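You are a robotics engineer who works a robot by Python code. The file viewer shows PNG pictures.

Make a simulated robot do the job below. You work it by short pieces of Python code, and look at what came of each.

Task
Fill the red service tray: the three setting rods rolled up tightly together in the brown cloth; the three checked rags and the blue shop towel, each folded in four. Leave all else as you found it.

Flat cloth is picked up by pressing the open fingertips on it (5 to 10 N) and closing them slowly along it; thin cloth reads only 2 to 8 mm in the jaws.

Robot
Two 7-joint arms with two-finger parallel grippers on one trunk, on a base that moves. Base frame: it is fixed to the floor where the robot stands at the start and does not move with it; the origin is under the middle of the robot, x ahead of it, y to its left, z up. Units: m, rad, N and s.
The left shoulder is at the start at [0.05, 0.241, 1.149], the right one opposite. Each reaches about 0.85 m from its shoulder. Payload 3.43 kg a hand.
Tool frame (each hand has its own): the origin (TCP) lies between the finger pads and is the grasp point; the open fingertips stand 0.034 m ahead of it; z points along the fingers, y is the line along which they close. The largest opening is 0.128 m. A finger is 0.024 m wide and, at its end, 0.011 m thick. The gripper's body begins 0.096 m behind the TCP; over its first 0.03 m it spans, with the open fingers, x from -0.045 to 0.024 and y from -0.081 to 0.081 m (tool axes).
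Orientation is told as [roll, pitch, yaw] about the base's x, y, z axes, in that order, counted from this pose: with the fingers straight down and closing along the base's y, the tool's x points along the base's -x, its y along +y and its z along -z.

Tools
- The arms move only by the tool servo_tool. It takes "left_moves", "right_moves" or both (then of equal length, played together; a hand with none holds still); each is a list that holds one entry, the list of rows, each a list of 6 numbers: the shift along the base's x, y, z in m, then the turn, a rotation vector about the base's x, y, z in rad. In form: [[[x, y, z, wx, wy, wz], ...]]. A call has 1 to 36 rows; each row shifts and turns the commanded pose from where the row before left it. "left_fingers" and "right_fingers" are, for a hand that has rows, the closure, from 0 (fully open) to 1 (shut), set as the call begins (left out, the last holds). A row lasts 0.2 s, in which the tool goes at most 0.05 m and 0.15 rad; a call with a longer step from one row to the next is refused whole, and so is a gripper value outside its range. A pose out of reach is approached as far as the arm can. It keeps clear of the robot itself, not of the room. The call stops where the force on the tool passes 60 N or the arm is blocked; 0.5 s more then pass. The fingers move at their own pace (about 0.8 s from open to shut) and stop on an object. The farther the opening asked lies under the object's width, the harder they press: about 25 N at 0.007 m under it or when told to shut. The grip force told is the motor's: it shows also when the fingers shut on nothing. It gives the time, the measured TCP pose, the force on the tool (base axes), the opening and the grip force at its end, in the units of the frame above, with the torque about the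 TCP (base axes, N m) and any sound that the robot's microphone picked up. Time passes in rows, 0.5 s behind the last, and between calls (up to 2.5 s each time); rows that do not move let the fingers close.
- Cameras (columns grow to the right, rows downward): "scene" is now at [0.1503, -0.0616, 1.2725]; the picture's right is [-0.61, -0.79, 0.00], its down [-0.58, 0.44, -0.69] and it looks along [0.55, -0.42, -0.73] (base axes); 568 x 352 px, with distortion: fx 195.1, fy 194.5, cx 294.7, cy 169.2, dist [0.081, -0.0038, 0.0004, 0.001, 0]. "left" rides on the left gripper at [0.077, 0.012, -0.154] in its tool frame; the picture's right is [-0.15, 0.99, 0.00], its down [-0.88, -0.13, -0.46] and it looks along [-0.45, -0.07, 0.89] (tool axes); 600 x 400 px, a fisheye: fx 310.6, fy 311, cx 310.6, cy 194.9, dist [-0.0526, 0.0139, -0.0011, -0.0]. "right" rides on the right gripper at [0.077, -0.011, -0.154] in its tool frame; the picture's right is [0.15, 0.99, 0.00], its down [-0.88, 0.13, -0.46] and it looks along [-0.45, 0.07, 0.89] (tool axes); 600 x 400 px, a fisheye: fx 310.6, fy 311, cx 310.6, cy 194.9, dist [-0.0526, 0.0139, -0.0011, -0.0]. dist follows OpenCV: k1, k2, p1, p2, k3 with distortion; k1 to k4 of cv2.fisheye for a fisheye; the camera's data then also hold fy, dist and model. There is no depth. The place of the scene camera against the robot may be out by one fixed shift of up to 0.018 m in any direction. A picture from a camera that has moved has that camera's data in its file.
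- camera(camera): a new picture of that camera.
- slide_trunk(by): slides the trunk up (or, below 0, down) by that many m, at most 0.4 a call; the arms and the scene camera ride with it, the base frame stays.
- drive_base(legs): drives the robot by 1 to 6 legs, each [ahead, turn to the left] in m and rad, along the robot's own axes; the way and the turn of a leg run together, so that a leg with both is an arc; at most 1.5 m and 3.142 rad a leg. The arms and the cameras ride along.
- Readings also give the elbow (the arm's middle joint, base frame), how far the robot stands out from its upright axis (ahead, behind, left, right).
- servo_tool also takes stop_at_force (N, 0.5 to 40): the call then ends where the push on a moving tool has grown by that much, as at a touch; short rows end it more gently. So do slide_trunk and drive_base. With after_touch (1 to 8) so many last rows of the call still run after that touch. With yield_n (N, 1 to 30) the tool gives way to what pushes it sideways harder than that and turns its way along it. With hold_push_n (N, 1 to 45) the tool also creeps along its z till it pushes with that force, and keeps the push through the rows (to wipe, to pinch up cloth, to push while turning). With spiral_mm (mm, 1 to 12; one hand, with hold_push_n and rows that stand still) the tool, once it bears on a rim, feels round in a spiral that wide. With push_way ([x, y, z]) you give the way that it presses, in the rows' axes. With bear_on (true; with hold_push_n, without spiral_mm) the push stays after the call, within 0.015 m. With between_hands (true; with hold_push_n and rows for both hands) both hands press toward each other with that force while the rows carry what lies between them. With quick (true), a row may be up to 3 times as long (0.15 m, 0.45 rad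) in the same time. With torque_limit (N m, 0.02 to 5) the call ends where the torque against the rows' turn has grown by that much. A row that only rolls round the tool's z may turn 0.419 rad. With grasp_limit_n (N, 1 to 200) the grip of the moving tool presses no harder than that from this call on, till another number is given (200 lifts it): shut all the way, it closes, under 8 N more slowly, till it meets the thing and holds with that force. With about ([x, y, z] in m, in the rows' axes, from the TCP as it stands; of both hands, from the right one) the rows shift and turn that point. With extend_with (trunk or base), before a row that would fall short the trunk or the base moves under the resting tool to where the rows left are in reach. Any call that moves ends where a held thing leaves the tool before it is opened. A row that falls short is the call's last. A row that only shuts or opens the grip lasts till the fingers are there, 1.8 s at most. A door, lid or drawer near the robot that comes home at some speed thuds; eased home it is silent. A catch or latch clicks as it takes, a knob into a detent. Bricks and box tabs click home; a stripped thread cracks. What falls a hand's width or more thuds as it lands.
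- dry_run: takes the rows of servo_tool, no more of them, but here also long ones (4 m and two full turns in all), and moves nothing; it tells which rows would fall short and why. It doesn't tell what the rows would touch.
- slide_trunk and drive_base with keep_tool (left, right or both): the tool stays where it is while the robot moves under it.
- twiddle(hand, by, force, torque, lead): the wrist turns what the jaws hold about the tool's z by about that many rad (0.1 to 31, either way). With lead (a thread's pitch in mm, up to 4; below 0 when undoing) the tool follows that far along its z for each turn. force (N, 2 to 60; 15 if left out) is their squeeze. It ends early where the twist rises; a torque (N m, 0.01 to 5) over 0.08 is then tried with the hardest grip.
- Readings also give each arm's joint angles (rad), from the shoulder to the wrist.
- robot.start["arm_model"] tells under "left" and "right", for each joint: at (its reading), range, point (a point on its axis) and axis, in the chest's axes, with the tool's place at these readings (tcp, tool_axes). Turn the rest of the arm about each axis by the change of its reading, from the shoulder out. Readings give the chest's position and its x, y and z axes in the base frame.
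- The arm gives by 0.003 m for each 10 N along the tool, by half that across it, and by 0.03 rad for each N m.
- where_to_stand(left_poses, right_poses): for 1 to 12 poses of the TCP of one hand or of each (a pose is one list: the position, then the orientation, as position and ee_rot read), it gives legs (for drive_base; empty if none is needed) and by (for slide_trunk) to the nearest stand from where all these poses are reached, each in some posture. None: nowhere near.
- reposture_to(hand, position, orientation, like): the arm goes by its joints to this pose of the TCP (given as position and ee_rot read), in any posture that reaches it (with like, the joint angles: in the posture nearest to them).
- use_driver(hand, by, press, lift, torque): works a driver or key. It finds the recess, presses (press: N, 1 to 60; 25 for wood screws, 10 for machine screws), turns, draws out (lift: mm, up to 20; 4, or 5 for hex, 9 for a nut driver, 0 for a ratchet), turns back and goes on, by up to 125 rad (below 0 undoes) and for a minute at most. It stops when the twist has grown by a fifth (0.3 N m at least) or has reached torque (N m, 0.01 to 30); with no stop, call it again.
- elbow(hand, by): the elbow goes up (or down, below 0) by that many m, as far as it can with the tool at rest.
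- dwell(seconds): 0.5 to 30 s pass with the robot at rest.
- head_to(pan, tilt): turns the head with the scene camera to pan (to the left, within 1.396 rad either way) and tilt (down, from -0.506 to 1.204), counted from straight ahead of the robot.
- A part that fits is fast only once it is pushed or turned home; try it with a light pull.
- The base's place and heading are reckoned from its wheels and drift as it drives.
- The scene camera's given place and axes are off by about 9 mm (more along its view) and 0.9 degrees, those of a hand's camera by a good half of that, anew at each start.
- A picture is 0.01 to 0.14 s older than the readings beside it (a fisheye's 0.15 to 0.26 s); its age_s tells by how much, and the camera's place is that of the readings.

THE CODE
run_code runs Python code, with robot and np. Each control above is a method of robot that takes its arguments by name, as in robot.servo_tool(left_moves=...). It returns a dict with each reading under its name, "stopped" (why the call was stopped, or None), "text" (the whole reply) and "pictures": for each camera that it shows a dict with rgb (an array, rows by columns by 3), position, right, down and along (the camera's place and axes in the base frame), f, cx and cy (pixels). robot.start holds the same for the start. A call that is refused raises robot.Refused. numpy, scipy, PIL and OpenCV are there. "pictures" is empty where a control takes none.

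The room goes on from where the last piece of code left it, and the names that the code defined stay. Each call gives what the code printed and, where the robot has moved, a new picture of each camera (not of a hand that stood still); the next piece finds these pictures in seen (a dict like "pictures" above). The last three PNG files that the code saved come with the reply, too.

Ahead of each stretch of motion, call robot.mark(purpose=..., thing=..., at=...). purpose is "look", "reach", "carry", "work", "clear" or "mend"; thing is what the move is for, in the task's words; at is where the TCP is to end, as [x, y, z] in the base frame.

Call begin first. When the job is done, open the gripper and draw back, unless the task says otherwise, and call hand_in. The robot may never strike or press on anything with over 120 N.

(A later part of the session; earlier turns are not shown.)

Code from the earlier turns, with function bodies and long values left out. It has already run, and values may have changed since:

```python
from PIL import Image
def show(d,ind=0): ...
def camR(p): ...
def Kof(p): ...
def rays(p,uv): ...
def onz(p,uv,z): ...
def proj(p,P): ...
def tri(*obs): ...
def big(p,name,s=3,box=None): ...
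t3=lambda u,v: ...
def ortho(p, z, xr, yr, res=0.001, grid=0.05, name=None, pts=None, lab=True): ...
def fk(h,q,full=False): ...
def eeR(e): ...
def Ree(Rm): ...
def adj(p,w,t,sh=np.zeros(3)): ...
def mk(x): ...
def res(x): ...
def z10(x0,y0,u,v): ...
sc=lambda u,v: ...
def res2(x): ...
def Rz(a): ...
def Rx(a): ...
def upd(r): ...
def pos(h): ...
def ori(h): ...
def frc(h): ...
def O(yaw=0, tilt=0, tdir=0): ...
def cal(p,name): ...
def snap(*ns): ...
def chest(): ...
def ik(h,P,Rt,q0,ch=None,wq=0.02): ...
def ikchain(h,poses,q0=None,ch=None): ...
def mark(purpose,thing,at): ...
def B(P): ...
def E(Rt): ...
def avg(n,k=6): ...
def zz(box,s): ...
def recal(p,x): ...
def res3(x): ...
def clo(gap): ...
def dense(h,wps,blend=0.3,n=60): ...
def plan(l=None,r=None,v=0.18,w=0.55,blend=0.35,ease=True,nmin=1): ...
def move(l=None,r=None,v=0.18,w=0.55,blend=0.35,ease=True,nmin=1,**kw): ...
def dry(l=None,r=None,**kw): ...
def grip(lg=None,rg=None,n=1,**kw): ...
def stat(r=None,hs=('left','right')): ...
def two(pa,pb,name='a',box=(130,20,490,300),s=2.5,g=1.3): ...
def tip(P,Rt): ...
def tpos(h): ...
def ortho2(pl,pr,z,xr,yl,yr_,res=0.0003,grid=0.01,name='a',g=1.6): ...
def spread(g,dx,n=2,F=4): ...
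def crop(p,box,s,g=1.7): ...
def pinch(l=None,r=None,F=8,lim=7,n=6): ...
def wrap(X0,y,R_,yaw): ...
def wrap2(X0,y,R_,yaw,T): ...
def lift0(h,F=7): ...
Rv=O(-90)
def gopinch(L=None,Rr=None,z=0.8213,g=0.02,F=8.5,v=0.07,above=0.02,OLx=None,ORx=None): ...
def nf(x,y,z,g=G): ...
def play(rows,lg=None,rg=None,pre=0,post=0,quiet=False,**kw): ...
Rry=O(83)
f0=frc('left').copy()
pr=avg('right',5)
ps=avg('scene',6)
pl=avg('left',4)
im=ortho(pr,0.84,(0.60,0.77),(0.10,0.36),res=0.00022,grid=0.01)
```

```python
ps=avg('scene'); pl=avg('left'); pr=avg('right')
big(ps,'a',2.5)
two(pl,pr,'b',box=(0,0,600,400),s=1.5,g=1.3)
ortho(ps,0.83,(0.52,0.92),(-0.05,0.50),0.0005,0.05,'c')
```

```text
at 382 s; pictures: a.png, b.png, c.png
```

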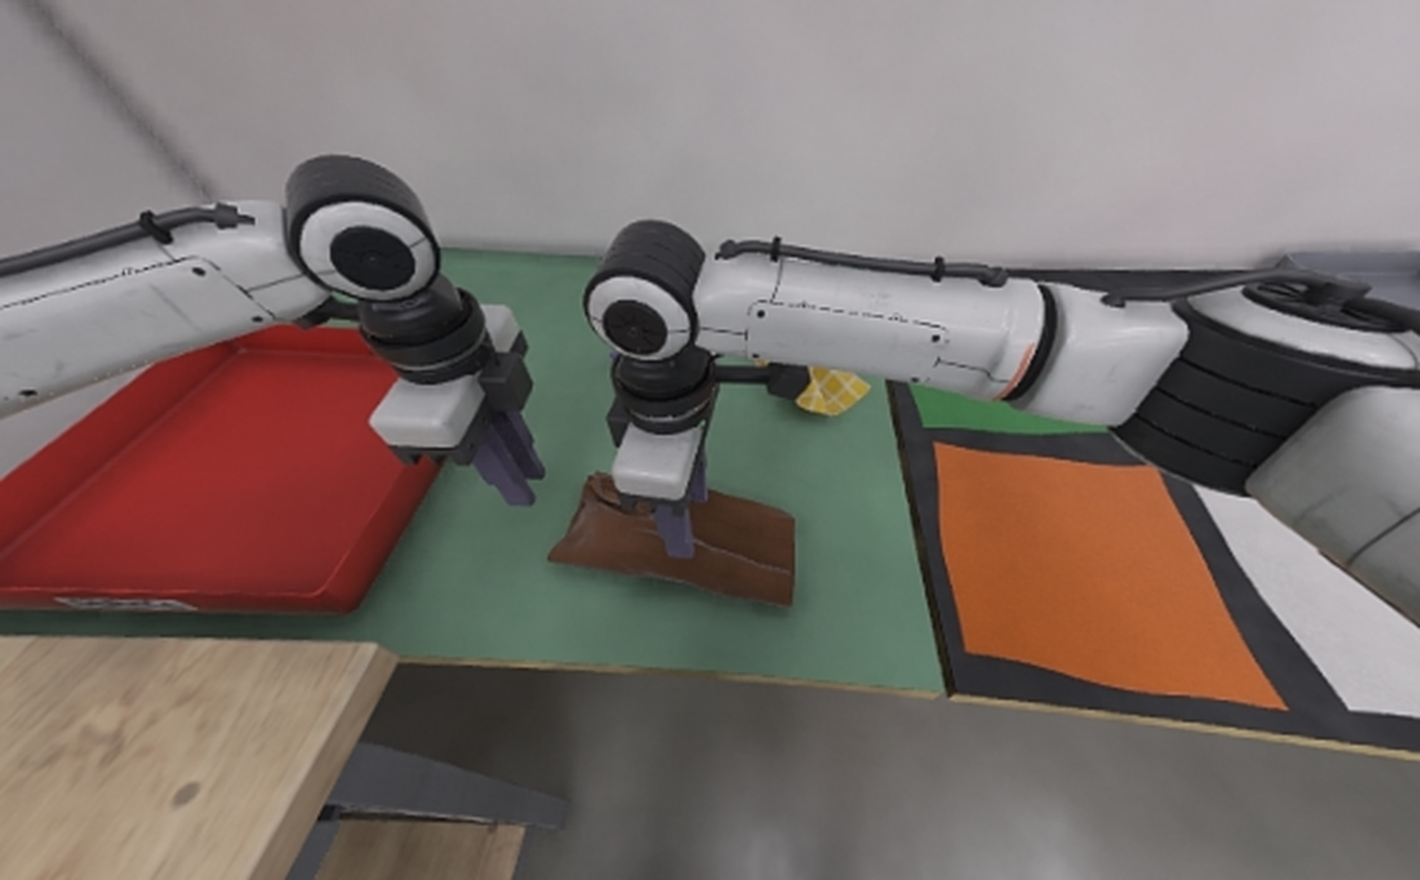

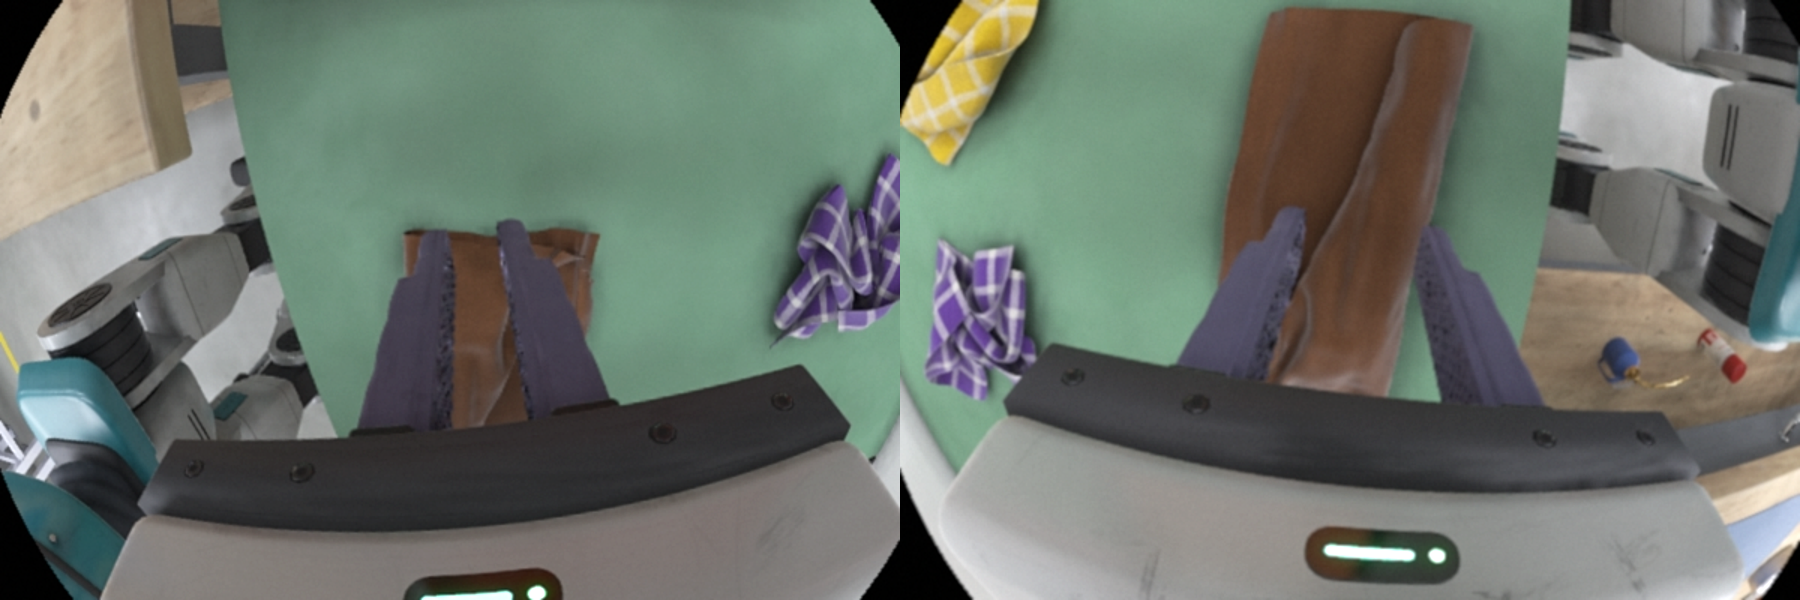

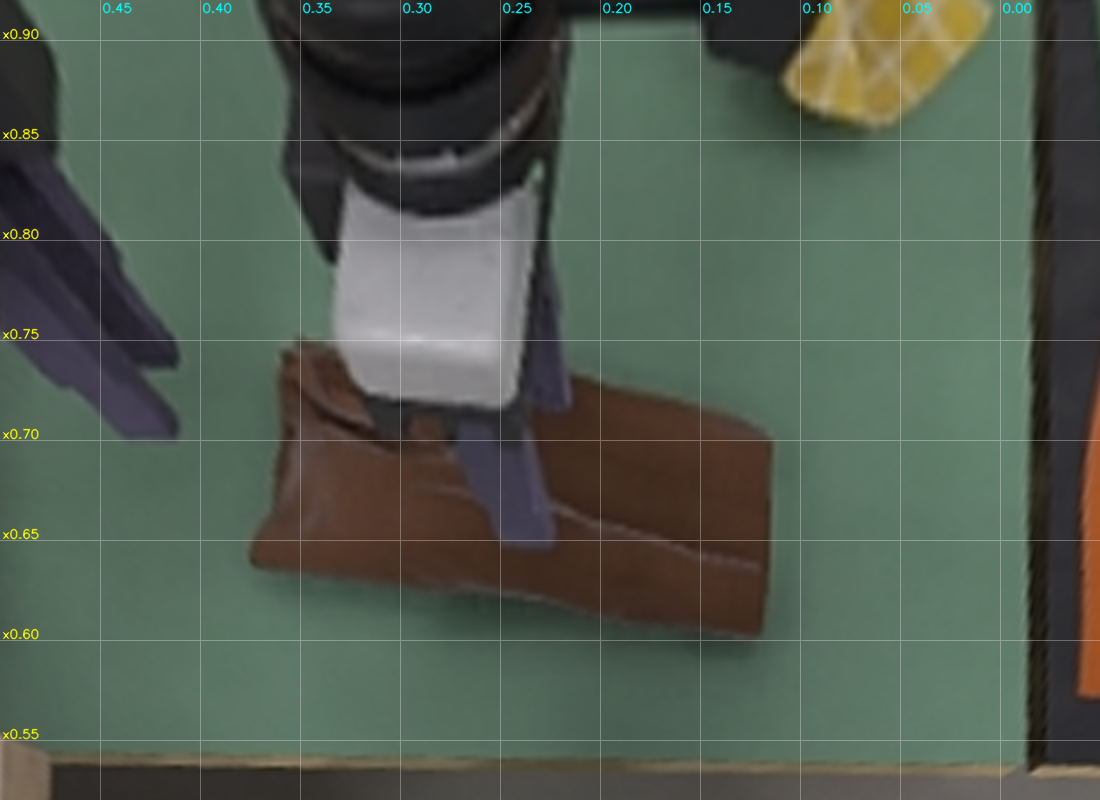

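```python
a=ortho(pr,0.835,(0.58,0.76),(0.09,0.32),0.00025,0.01)
Image.fromarray(np.clip(a*1.6,0,255).astype(np.uint8)).save('a.png')
Image.fromarray(crop(ps,(205,175,335,255),10,1.9)).save('b.png')
Image.fromarray(crop(pr,(190,0,400,280),4,1.7)).save('c.png')
```

```text
at 382 s; pictures: a.png, b.png, c.png
```

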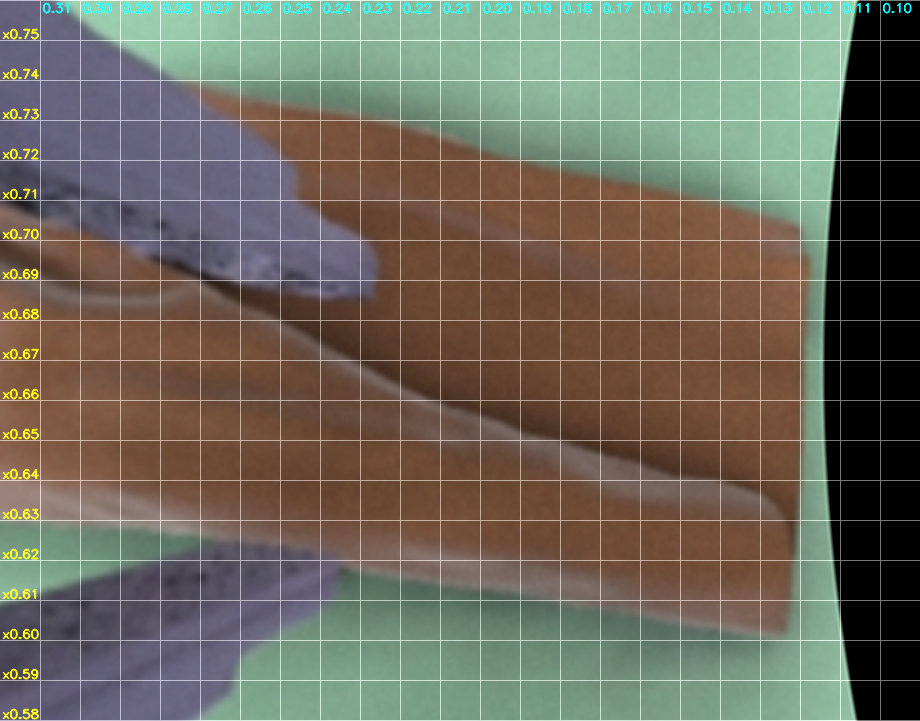

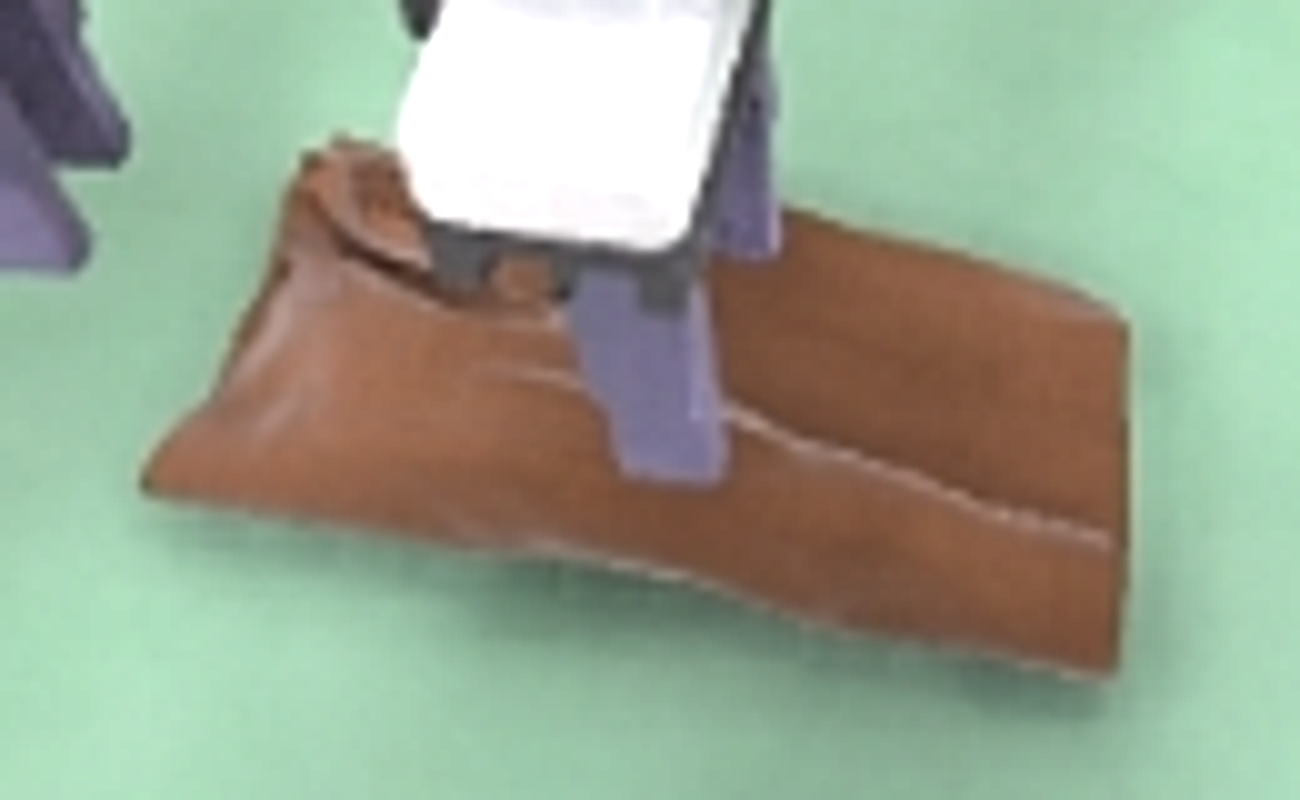

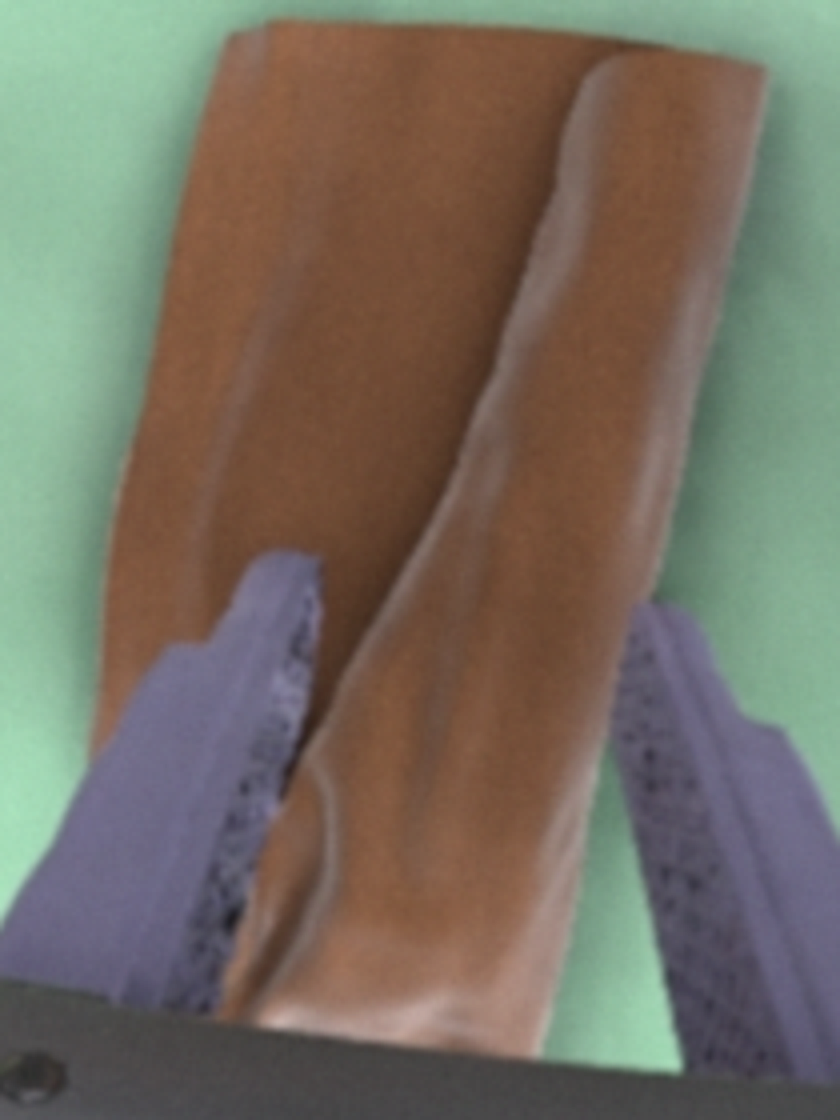

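```python
mark('mend','rods in the brown cloth',(0.637,0.228,0.858))
Rg=O(81)
move(r=[tip((0.638,0.228,0.868),Rg),tip((0.637,0.228,0.8245),Rg)],v=0.09,blend=0.4)
grip(rg=0,n=5,grasp_limit_n=7)
grip(rg=0,n=2,grasp_limit_n=200)
pr=snap('right'); ps=snap('scene')
Image.fromarray(crop(pr,(190,0,400,280),3,1.7)).save('a.png')
Image.fromarray(crop(ps,(205,165,335,255),8,1.9)).save('b.png')
```

```text
r [0.6373 0.2287 0.8587] z [-0. -0. -1.] F [-0.3  0.5  1.1] gap 0.0501 0.2 q [ 1.23  0.   -1.57  1.51  1.23 -1.56  0.09]
  r [0.6369 0.2284 0.8591] z [-0.  0. -1.] F [-1.1  0.5  0.8] gap 0.0294 4.4 q [ 1.23  0.01 -1.57  1.52  1.23 -1.55  0.1 ]
  r [0.6364 0.2283 0.8587] z [-0.  0. -1.] F [-0.9  0.7  0.8] gap 0.0248 24.6 q [ 1.23  0.01 -1.57  1.52  1.23 -1.55  0.1 ]
at 388 s; pictures: scene, right, a.png, b.png
```

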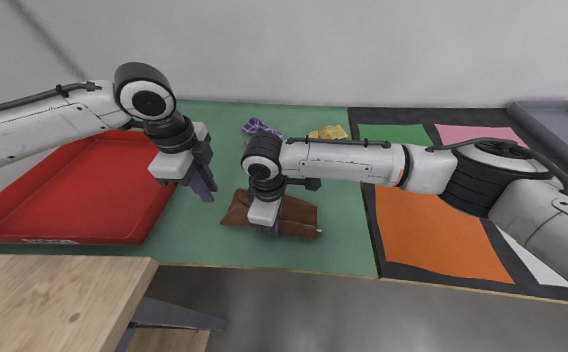

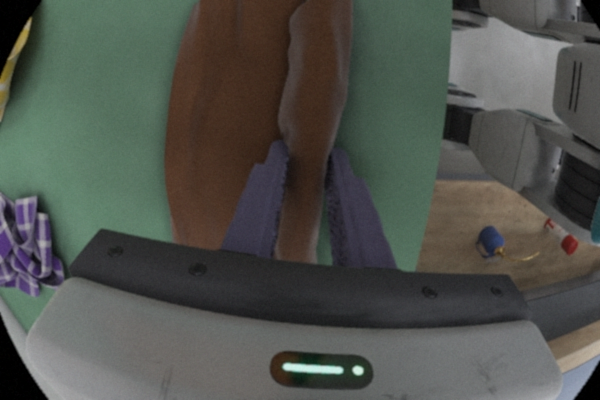

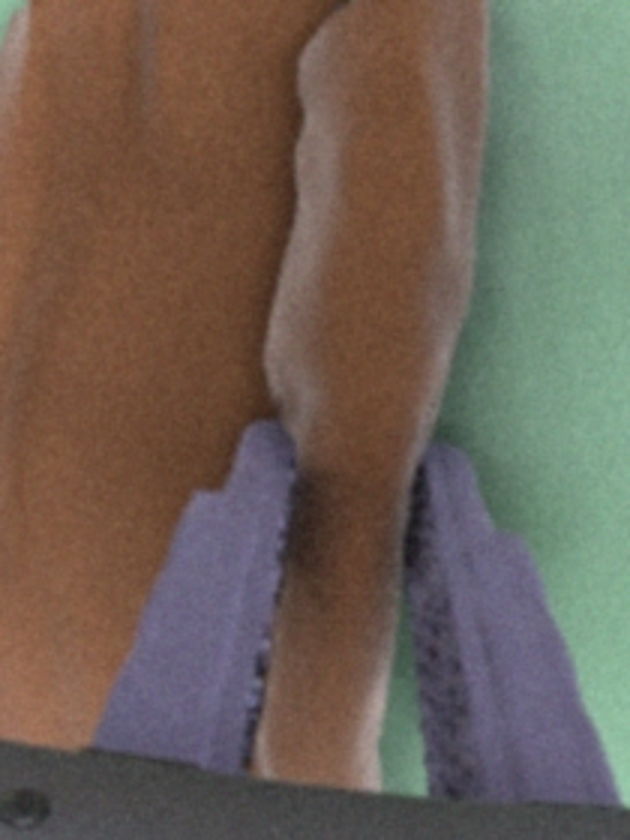

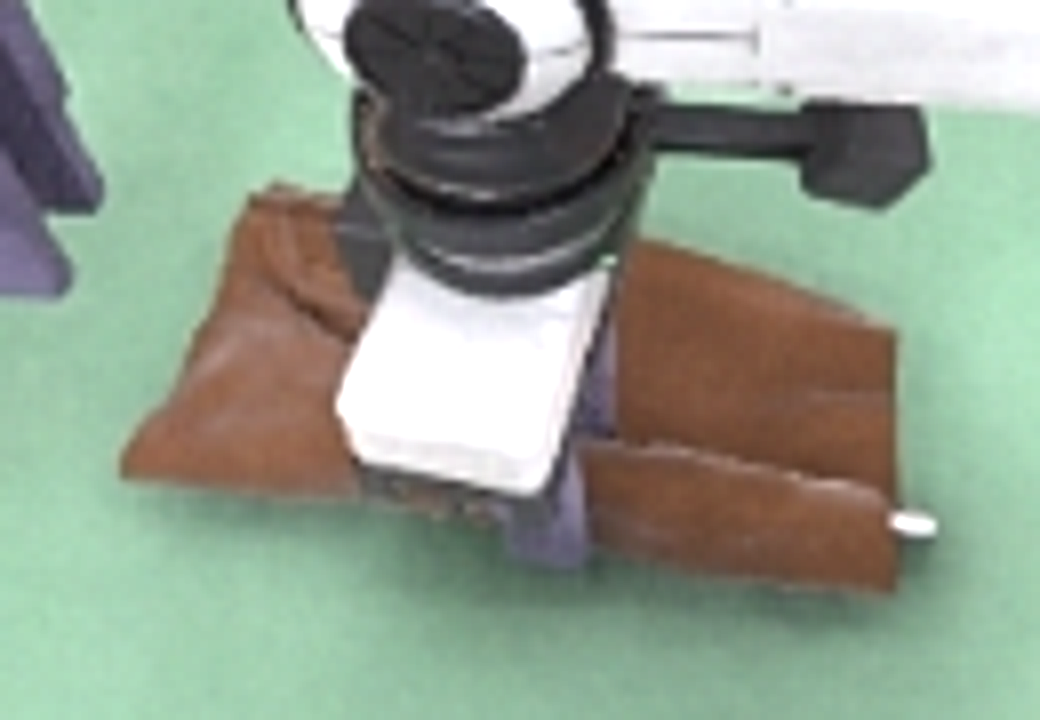

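```python
ps=avg('scene'); pl=avg('left'); pr=avg('right'); stat()
ortho(ps,0.83,(0.55,0.80),(0.05,0.42),0.0004,0.02,'a')
Image.fromarray(crop(pl,(200,100,450,300),4,1.6)).save('b.png')
```

```text
l [0.68   0.3904 0.9339] z [-0. -0. -1.] F [ 1.5 -3.7 -1.1] gap 0.02 0.0 q [ 1.18  0.92 -1.22  1.96  1.37 -1.69 -0.58]
  r [0.6364 0.2283 0.8587] z [-0.  0. -1.] F [-0.9  0.7  0.8] gap 0.0248 24.6 q [ 1.23  0.01 -1.57  1.52  1.23 -1.55  0.1 ]
at 392 s; pictures: a.png, b.png
```

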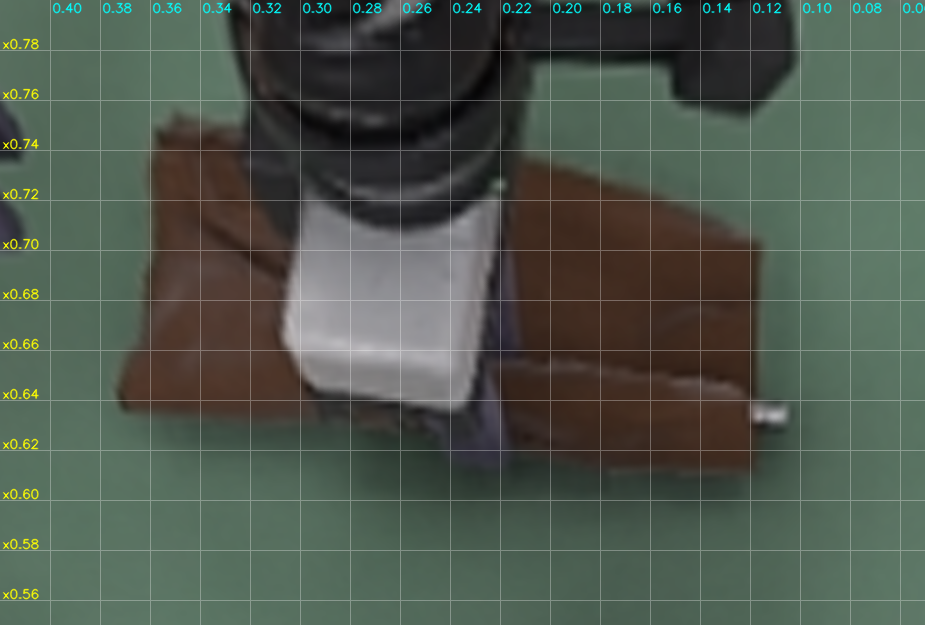

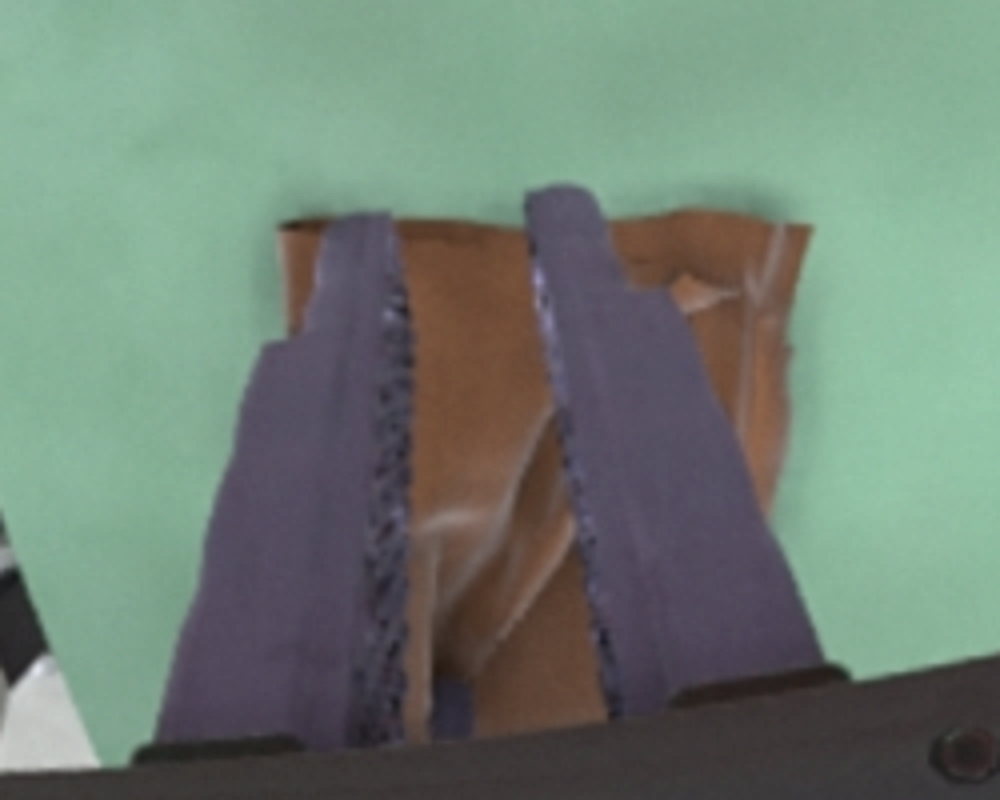

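```python
mark('mend','rods in the brown cloth',(0.68,0.24,0.859))
z0=0.8255
wp=[tip((0.625,0.230,z0+0.05),O(84)),tip((0.585,0.236,z0+0.118),O(89)),tip((0.578,0.24,z0+0.112),O(90))]
for th in (20,40,60,75): wp.append(tip((0.578+0.104*np.sin(np.radians(th)),0.24,z0+0.108*np.cos(np.radians(th))),O(90)))
wp.append(tip((0.684,0.24,z0+0.001),O(90)))
lw=[((0.67,0.43,0.96),O(-90)),((0.65,0.45,0.975),O(-90))]+[((0.64,0.45,0.975),O(-90))]*4+[((0.62,0.43,0.96),O(-90)),((0.61,0.42,0.95),O(-90))]
move(l=lw,r=wp,v=0.13,blend=0.4,post=1)
ps=snap('scene'); pl=snap('left'); pr=snap('right')
ortho(ps,0.83,(0.52,0.80),(0.05,0.45),0.0004,0.02,'a')
two(pl,pr,'b',box=(100,0,500,300),s=2.2,g=1.5)
```

```text
l [0.6099 0.4199 0.9497] z [ 0.  0. -1.] F [1.7 0.3 0.5] gap 0.02 0.1 q [ 1.16  1.15 -1.2   2.24  1.44 -1.67 -0.52]
  r [0.6843 0.2403 0.8613] z [ 0. -0. -1.] F [1.4 0.5 0.1] gap 0.0248 24.3 q [ 1.27 -0.07 -1.56  1.29  1.27 -1.52 -0.22]
at 395 s; pictures: scene, right, left, a.png, b.png
```

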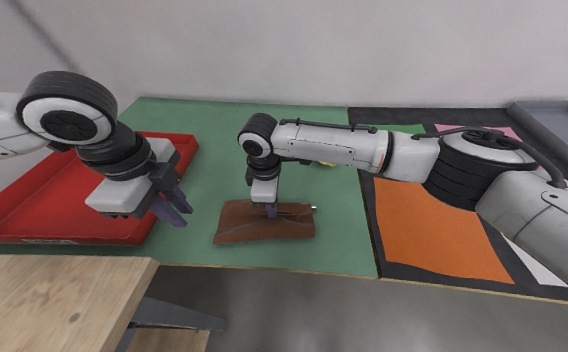

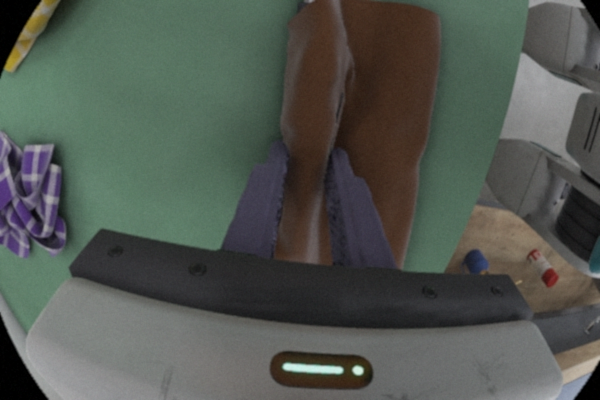

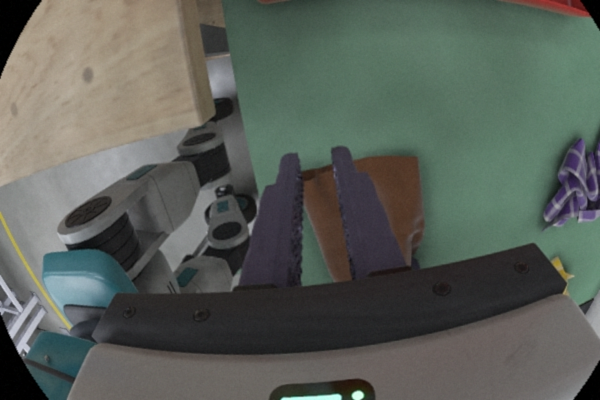

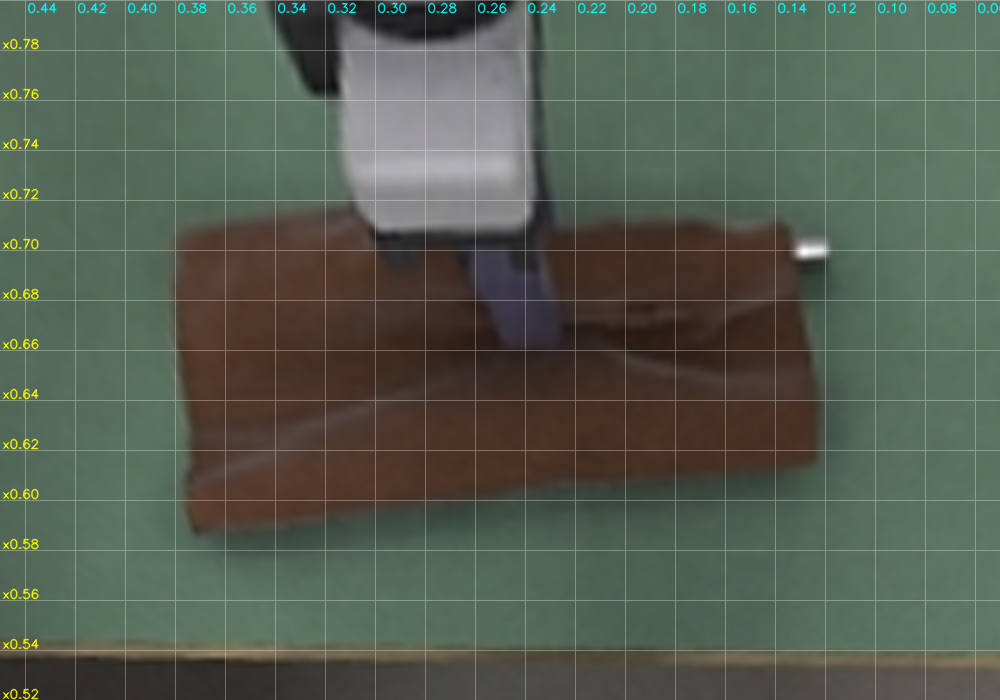

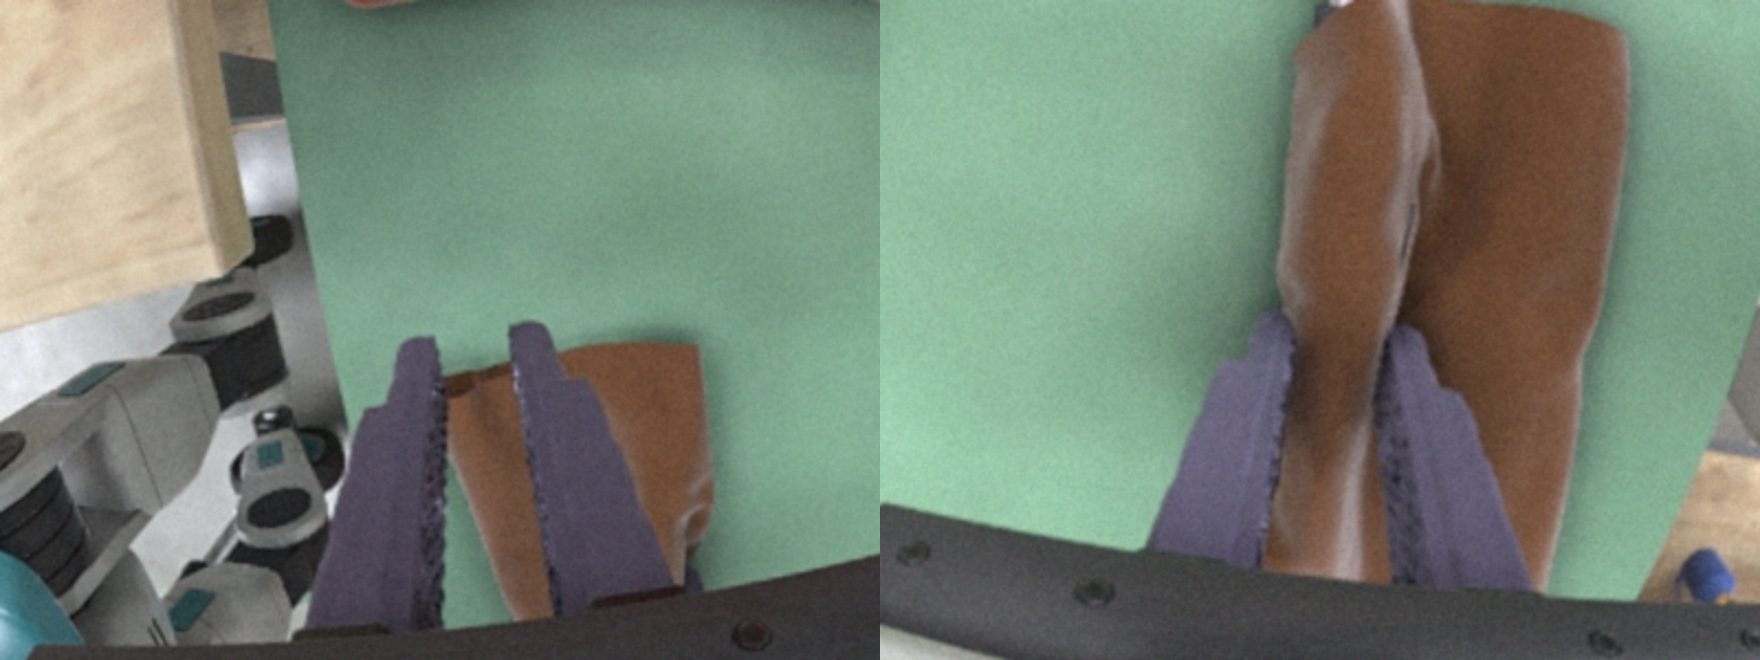

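```python
mark('mend','brown cloth',(0.626,0.175,0.875))
grip(rg=0.036,n=2,quiet=True)
move(l=[tip((0.610,0.385,0.905),O(-90)),tip((0.610,0.36,0.89),O(-90)),tip((0.610,0.345,0.865),O(-90))],r=[tip((0.684,0.24,0.875),O(90)),tip((0.64,0.19,0.885),O(90)),tip((0.627,0.17,0.865),O(90))],v=0.14,blend=0.35,post=1)
ps=avg('scene',3); pl=avg('left',3); pr=avg('right',3)
ortho2(pl,pr,0.823,(0.56,0.74),(0.28,0.42),(0.09,0.23),0.00025,0.01,'a')
Image.fromarray(crop(ps,(195,165,345,265),8,1.9)).save('b.png')
```

```text
l [0.6103 0.3448 0.8991] z [ 0.  0. -1.] F [ 0.7 -0.5  2.8] gap 0.02 0.1 q [ 1.09  0.89 -1.3   2.19  1.26 -1.66 -0.31]
  r [0.6267 0.1704 0.8981] z [ 0. -0. -1.] F [0.8 0.6 0. ] gap 0.0359 0.1 q [ 1.3   0.2  -1.53  1.77  1.31 -1.61 -0.01]
at 398 s; pictures: scene, right, left, a.png, b.png
```

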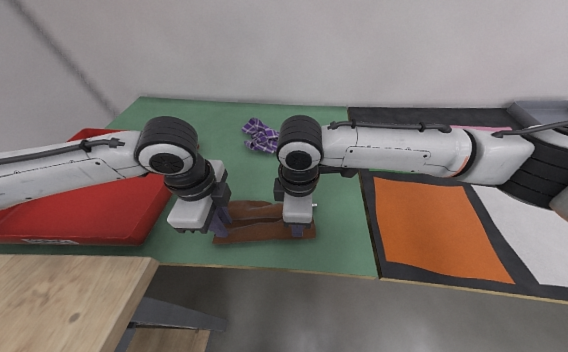

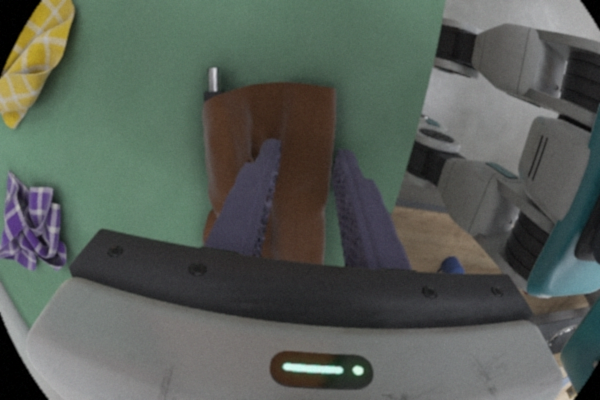

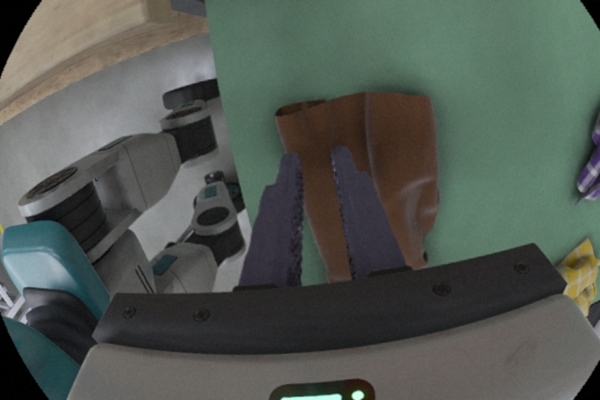

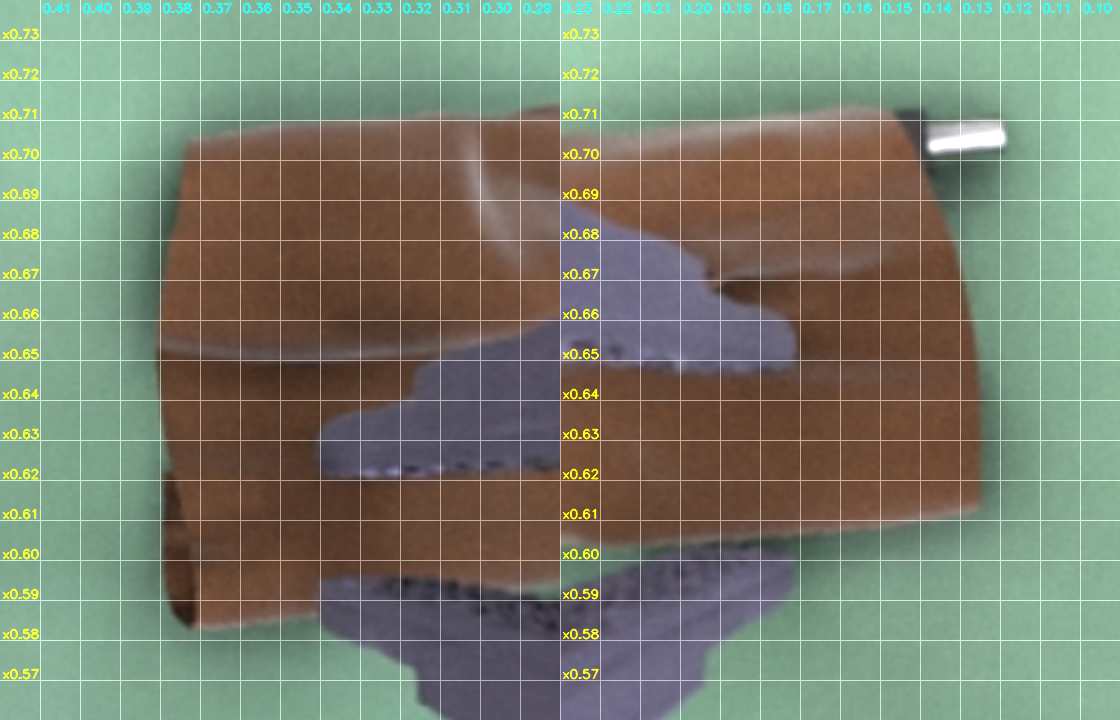

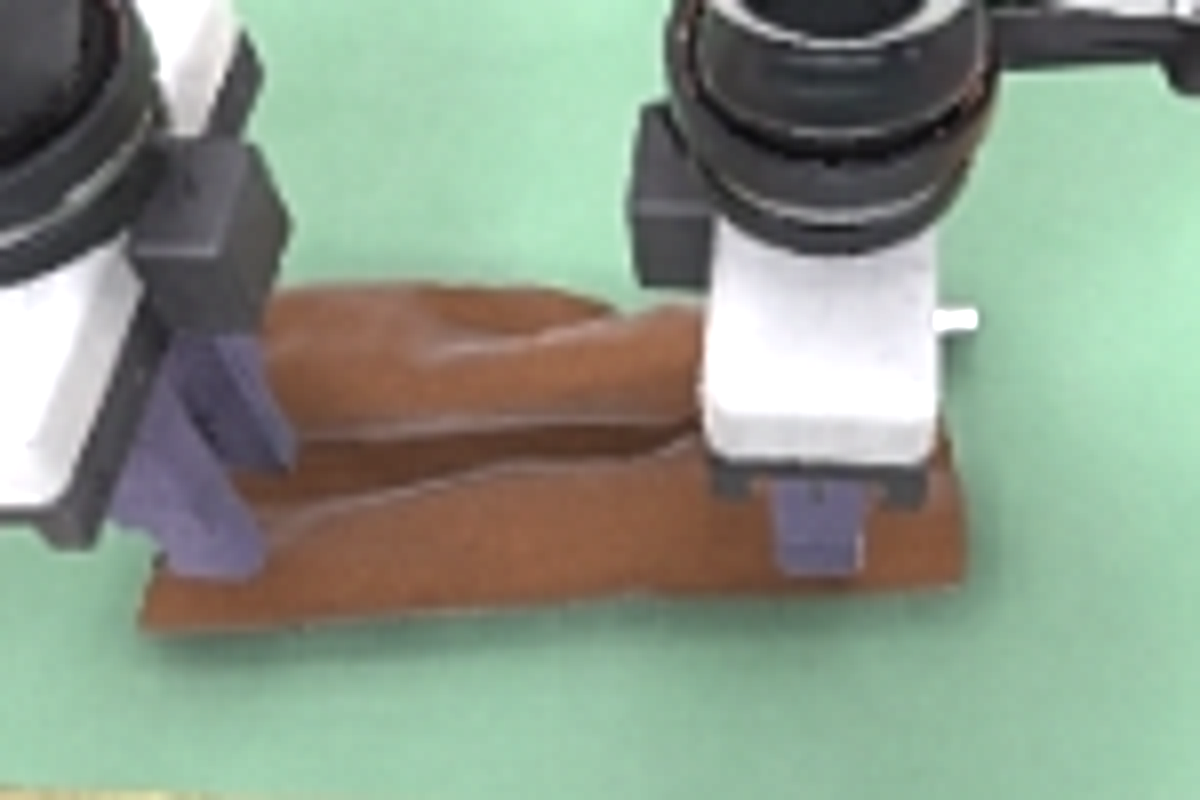

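```python
mark('mend','rods in the brown cloth',(0.687,0.24,0.859))
move(l=[tip((0.61,0.39,0.90),O(-90)),tip((0.62,0.44,0.93),O(-90)),tip((0.62,0.46,0.95),O(-90))],
     r=[tip((0.665,0.22,0.885),O(90)),tip((0.687,0.241,0.87),O(90)),tip((0.687,0.241,0.8255),O(90))],v=0.12,blend=0.3,rg=0.05,quiet=True)
grip(rg=0,n=5,grasp_limit_n=7)
grip(rg=0,n=2,grasp_limit_n=200)
pr=snap('right'); ps=snap('scene')
Image.fromarray(crop(ps,(195,165,345,265),7,1.9)).save('b.png')
```

```text
r [0.6872 0.2413 0.8605] z [-0.  0. -1.] F [ 0.1 -0.8  0.9] gap 0.026 5.2 q [ 1.26 -0.07 -1.55  1.26  1.27 -1.52 -0.24]
  r [0.6876 0.2411 0.8603] z [ 0.  0. -1.] F [ 0.4 -1.1  0.9] gap 0.0244 23.7 q [ 1.26 -0.07 -1.55  1.27  1.27 -1.52 -0.23]
at 405 s; pictures: scene, right, left, b.png
```

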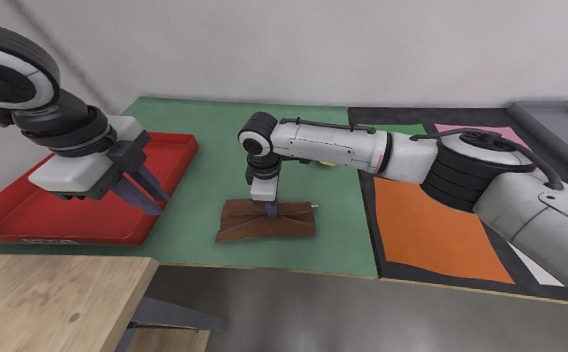

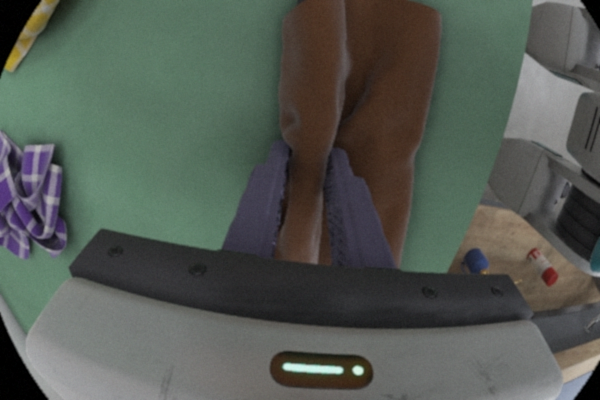

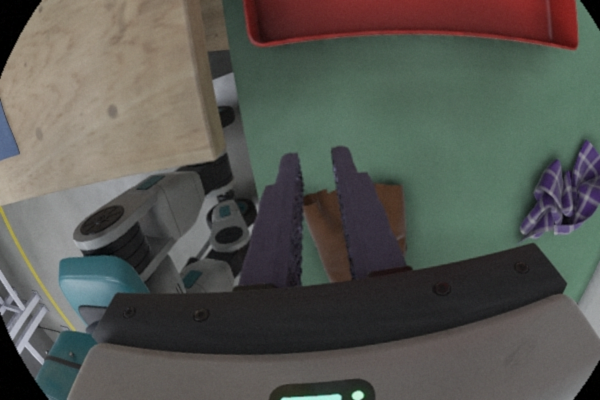

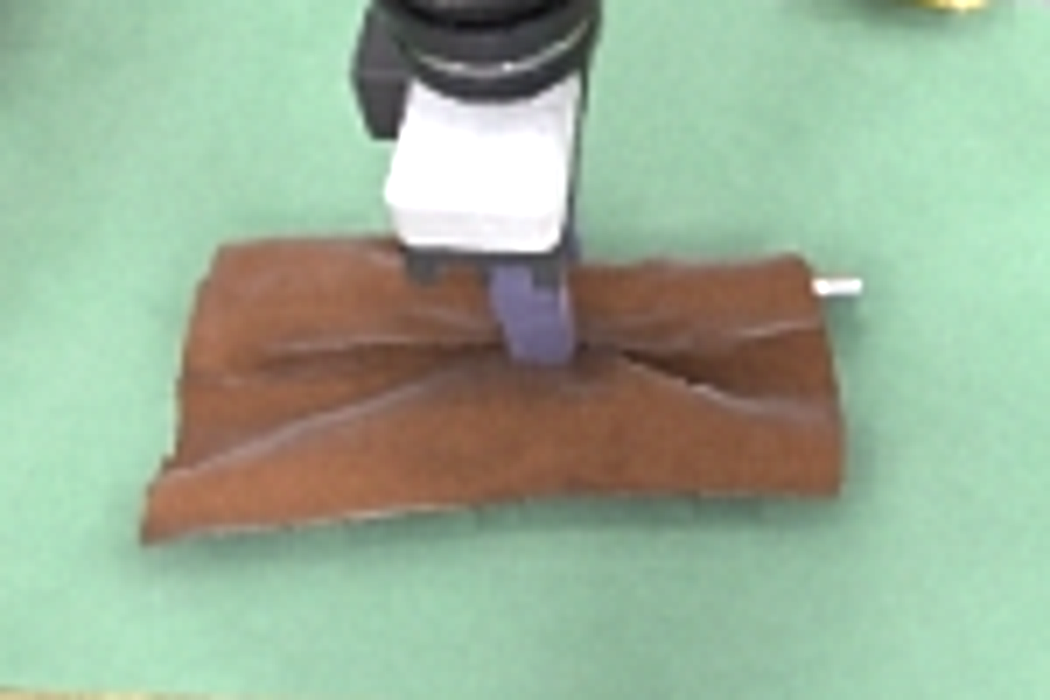

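```python
mark('mend','rods in the brown cloth',(0.685,0.24,0.859))
z0=0.8255
def T_(x,h): return tip((x,0.241,z0+h),O(90))
move(r=[T_(0.66,0.07),T_(0.60,0.15),T_(0.572,0.17)],v=0.16,blend=0.4,post=1,quiet=True)
ps1=snap('scene')
move(r=[T_(0.575,0.15),T_(0.60,0.118),T_(0.645,0.085),T_(0.70,0.05),T_(0.74,0.028),T_(0.715,0.012),T_(0.688,0.001)],v=0.14,blend=0.4,post=1)
ps=snap('scene'); pl=snap('left'); pr=snap('right')
ortho(ps,0.83,(0.52,0.80),(0.05,0.45),0.0004,0.02,'a')
two(pl,pr,'b',box=(100,0,500,300),s=2.2,g=1.5)
Image.fromarray(crop(ps1,(165,135,365,305),5,1.9)).save('c.png')
```

```text
r [0.6882 0.2411 0.8621] z [ 0.  0. -1.] F [1.1 0.5 0.4] gap 0.0246 25.0 q [ 1.34 -0.07 -1.65  1.27  1.37 -1.45 -0.21]
at 410 s; pictures: scene, a.png, b.png, c.png
```

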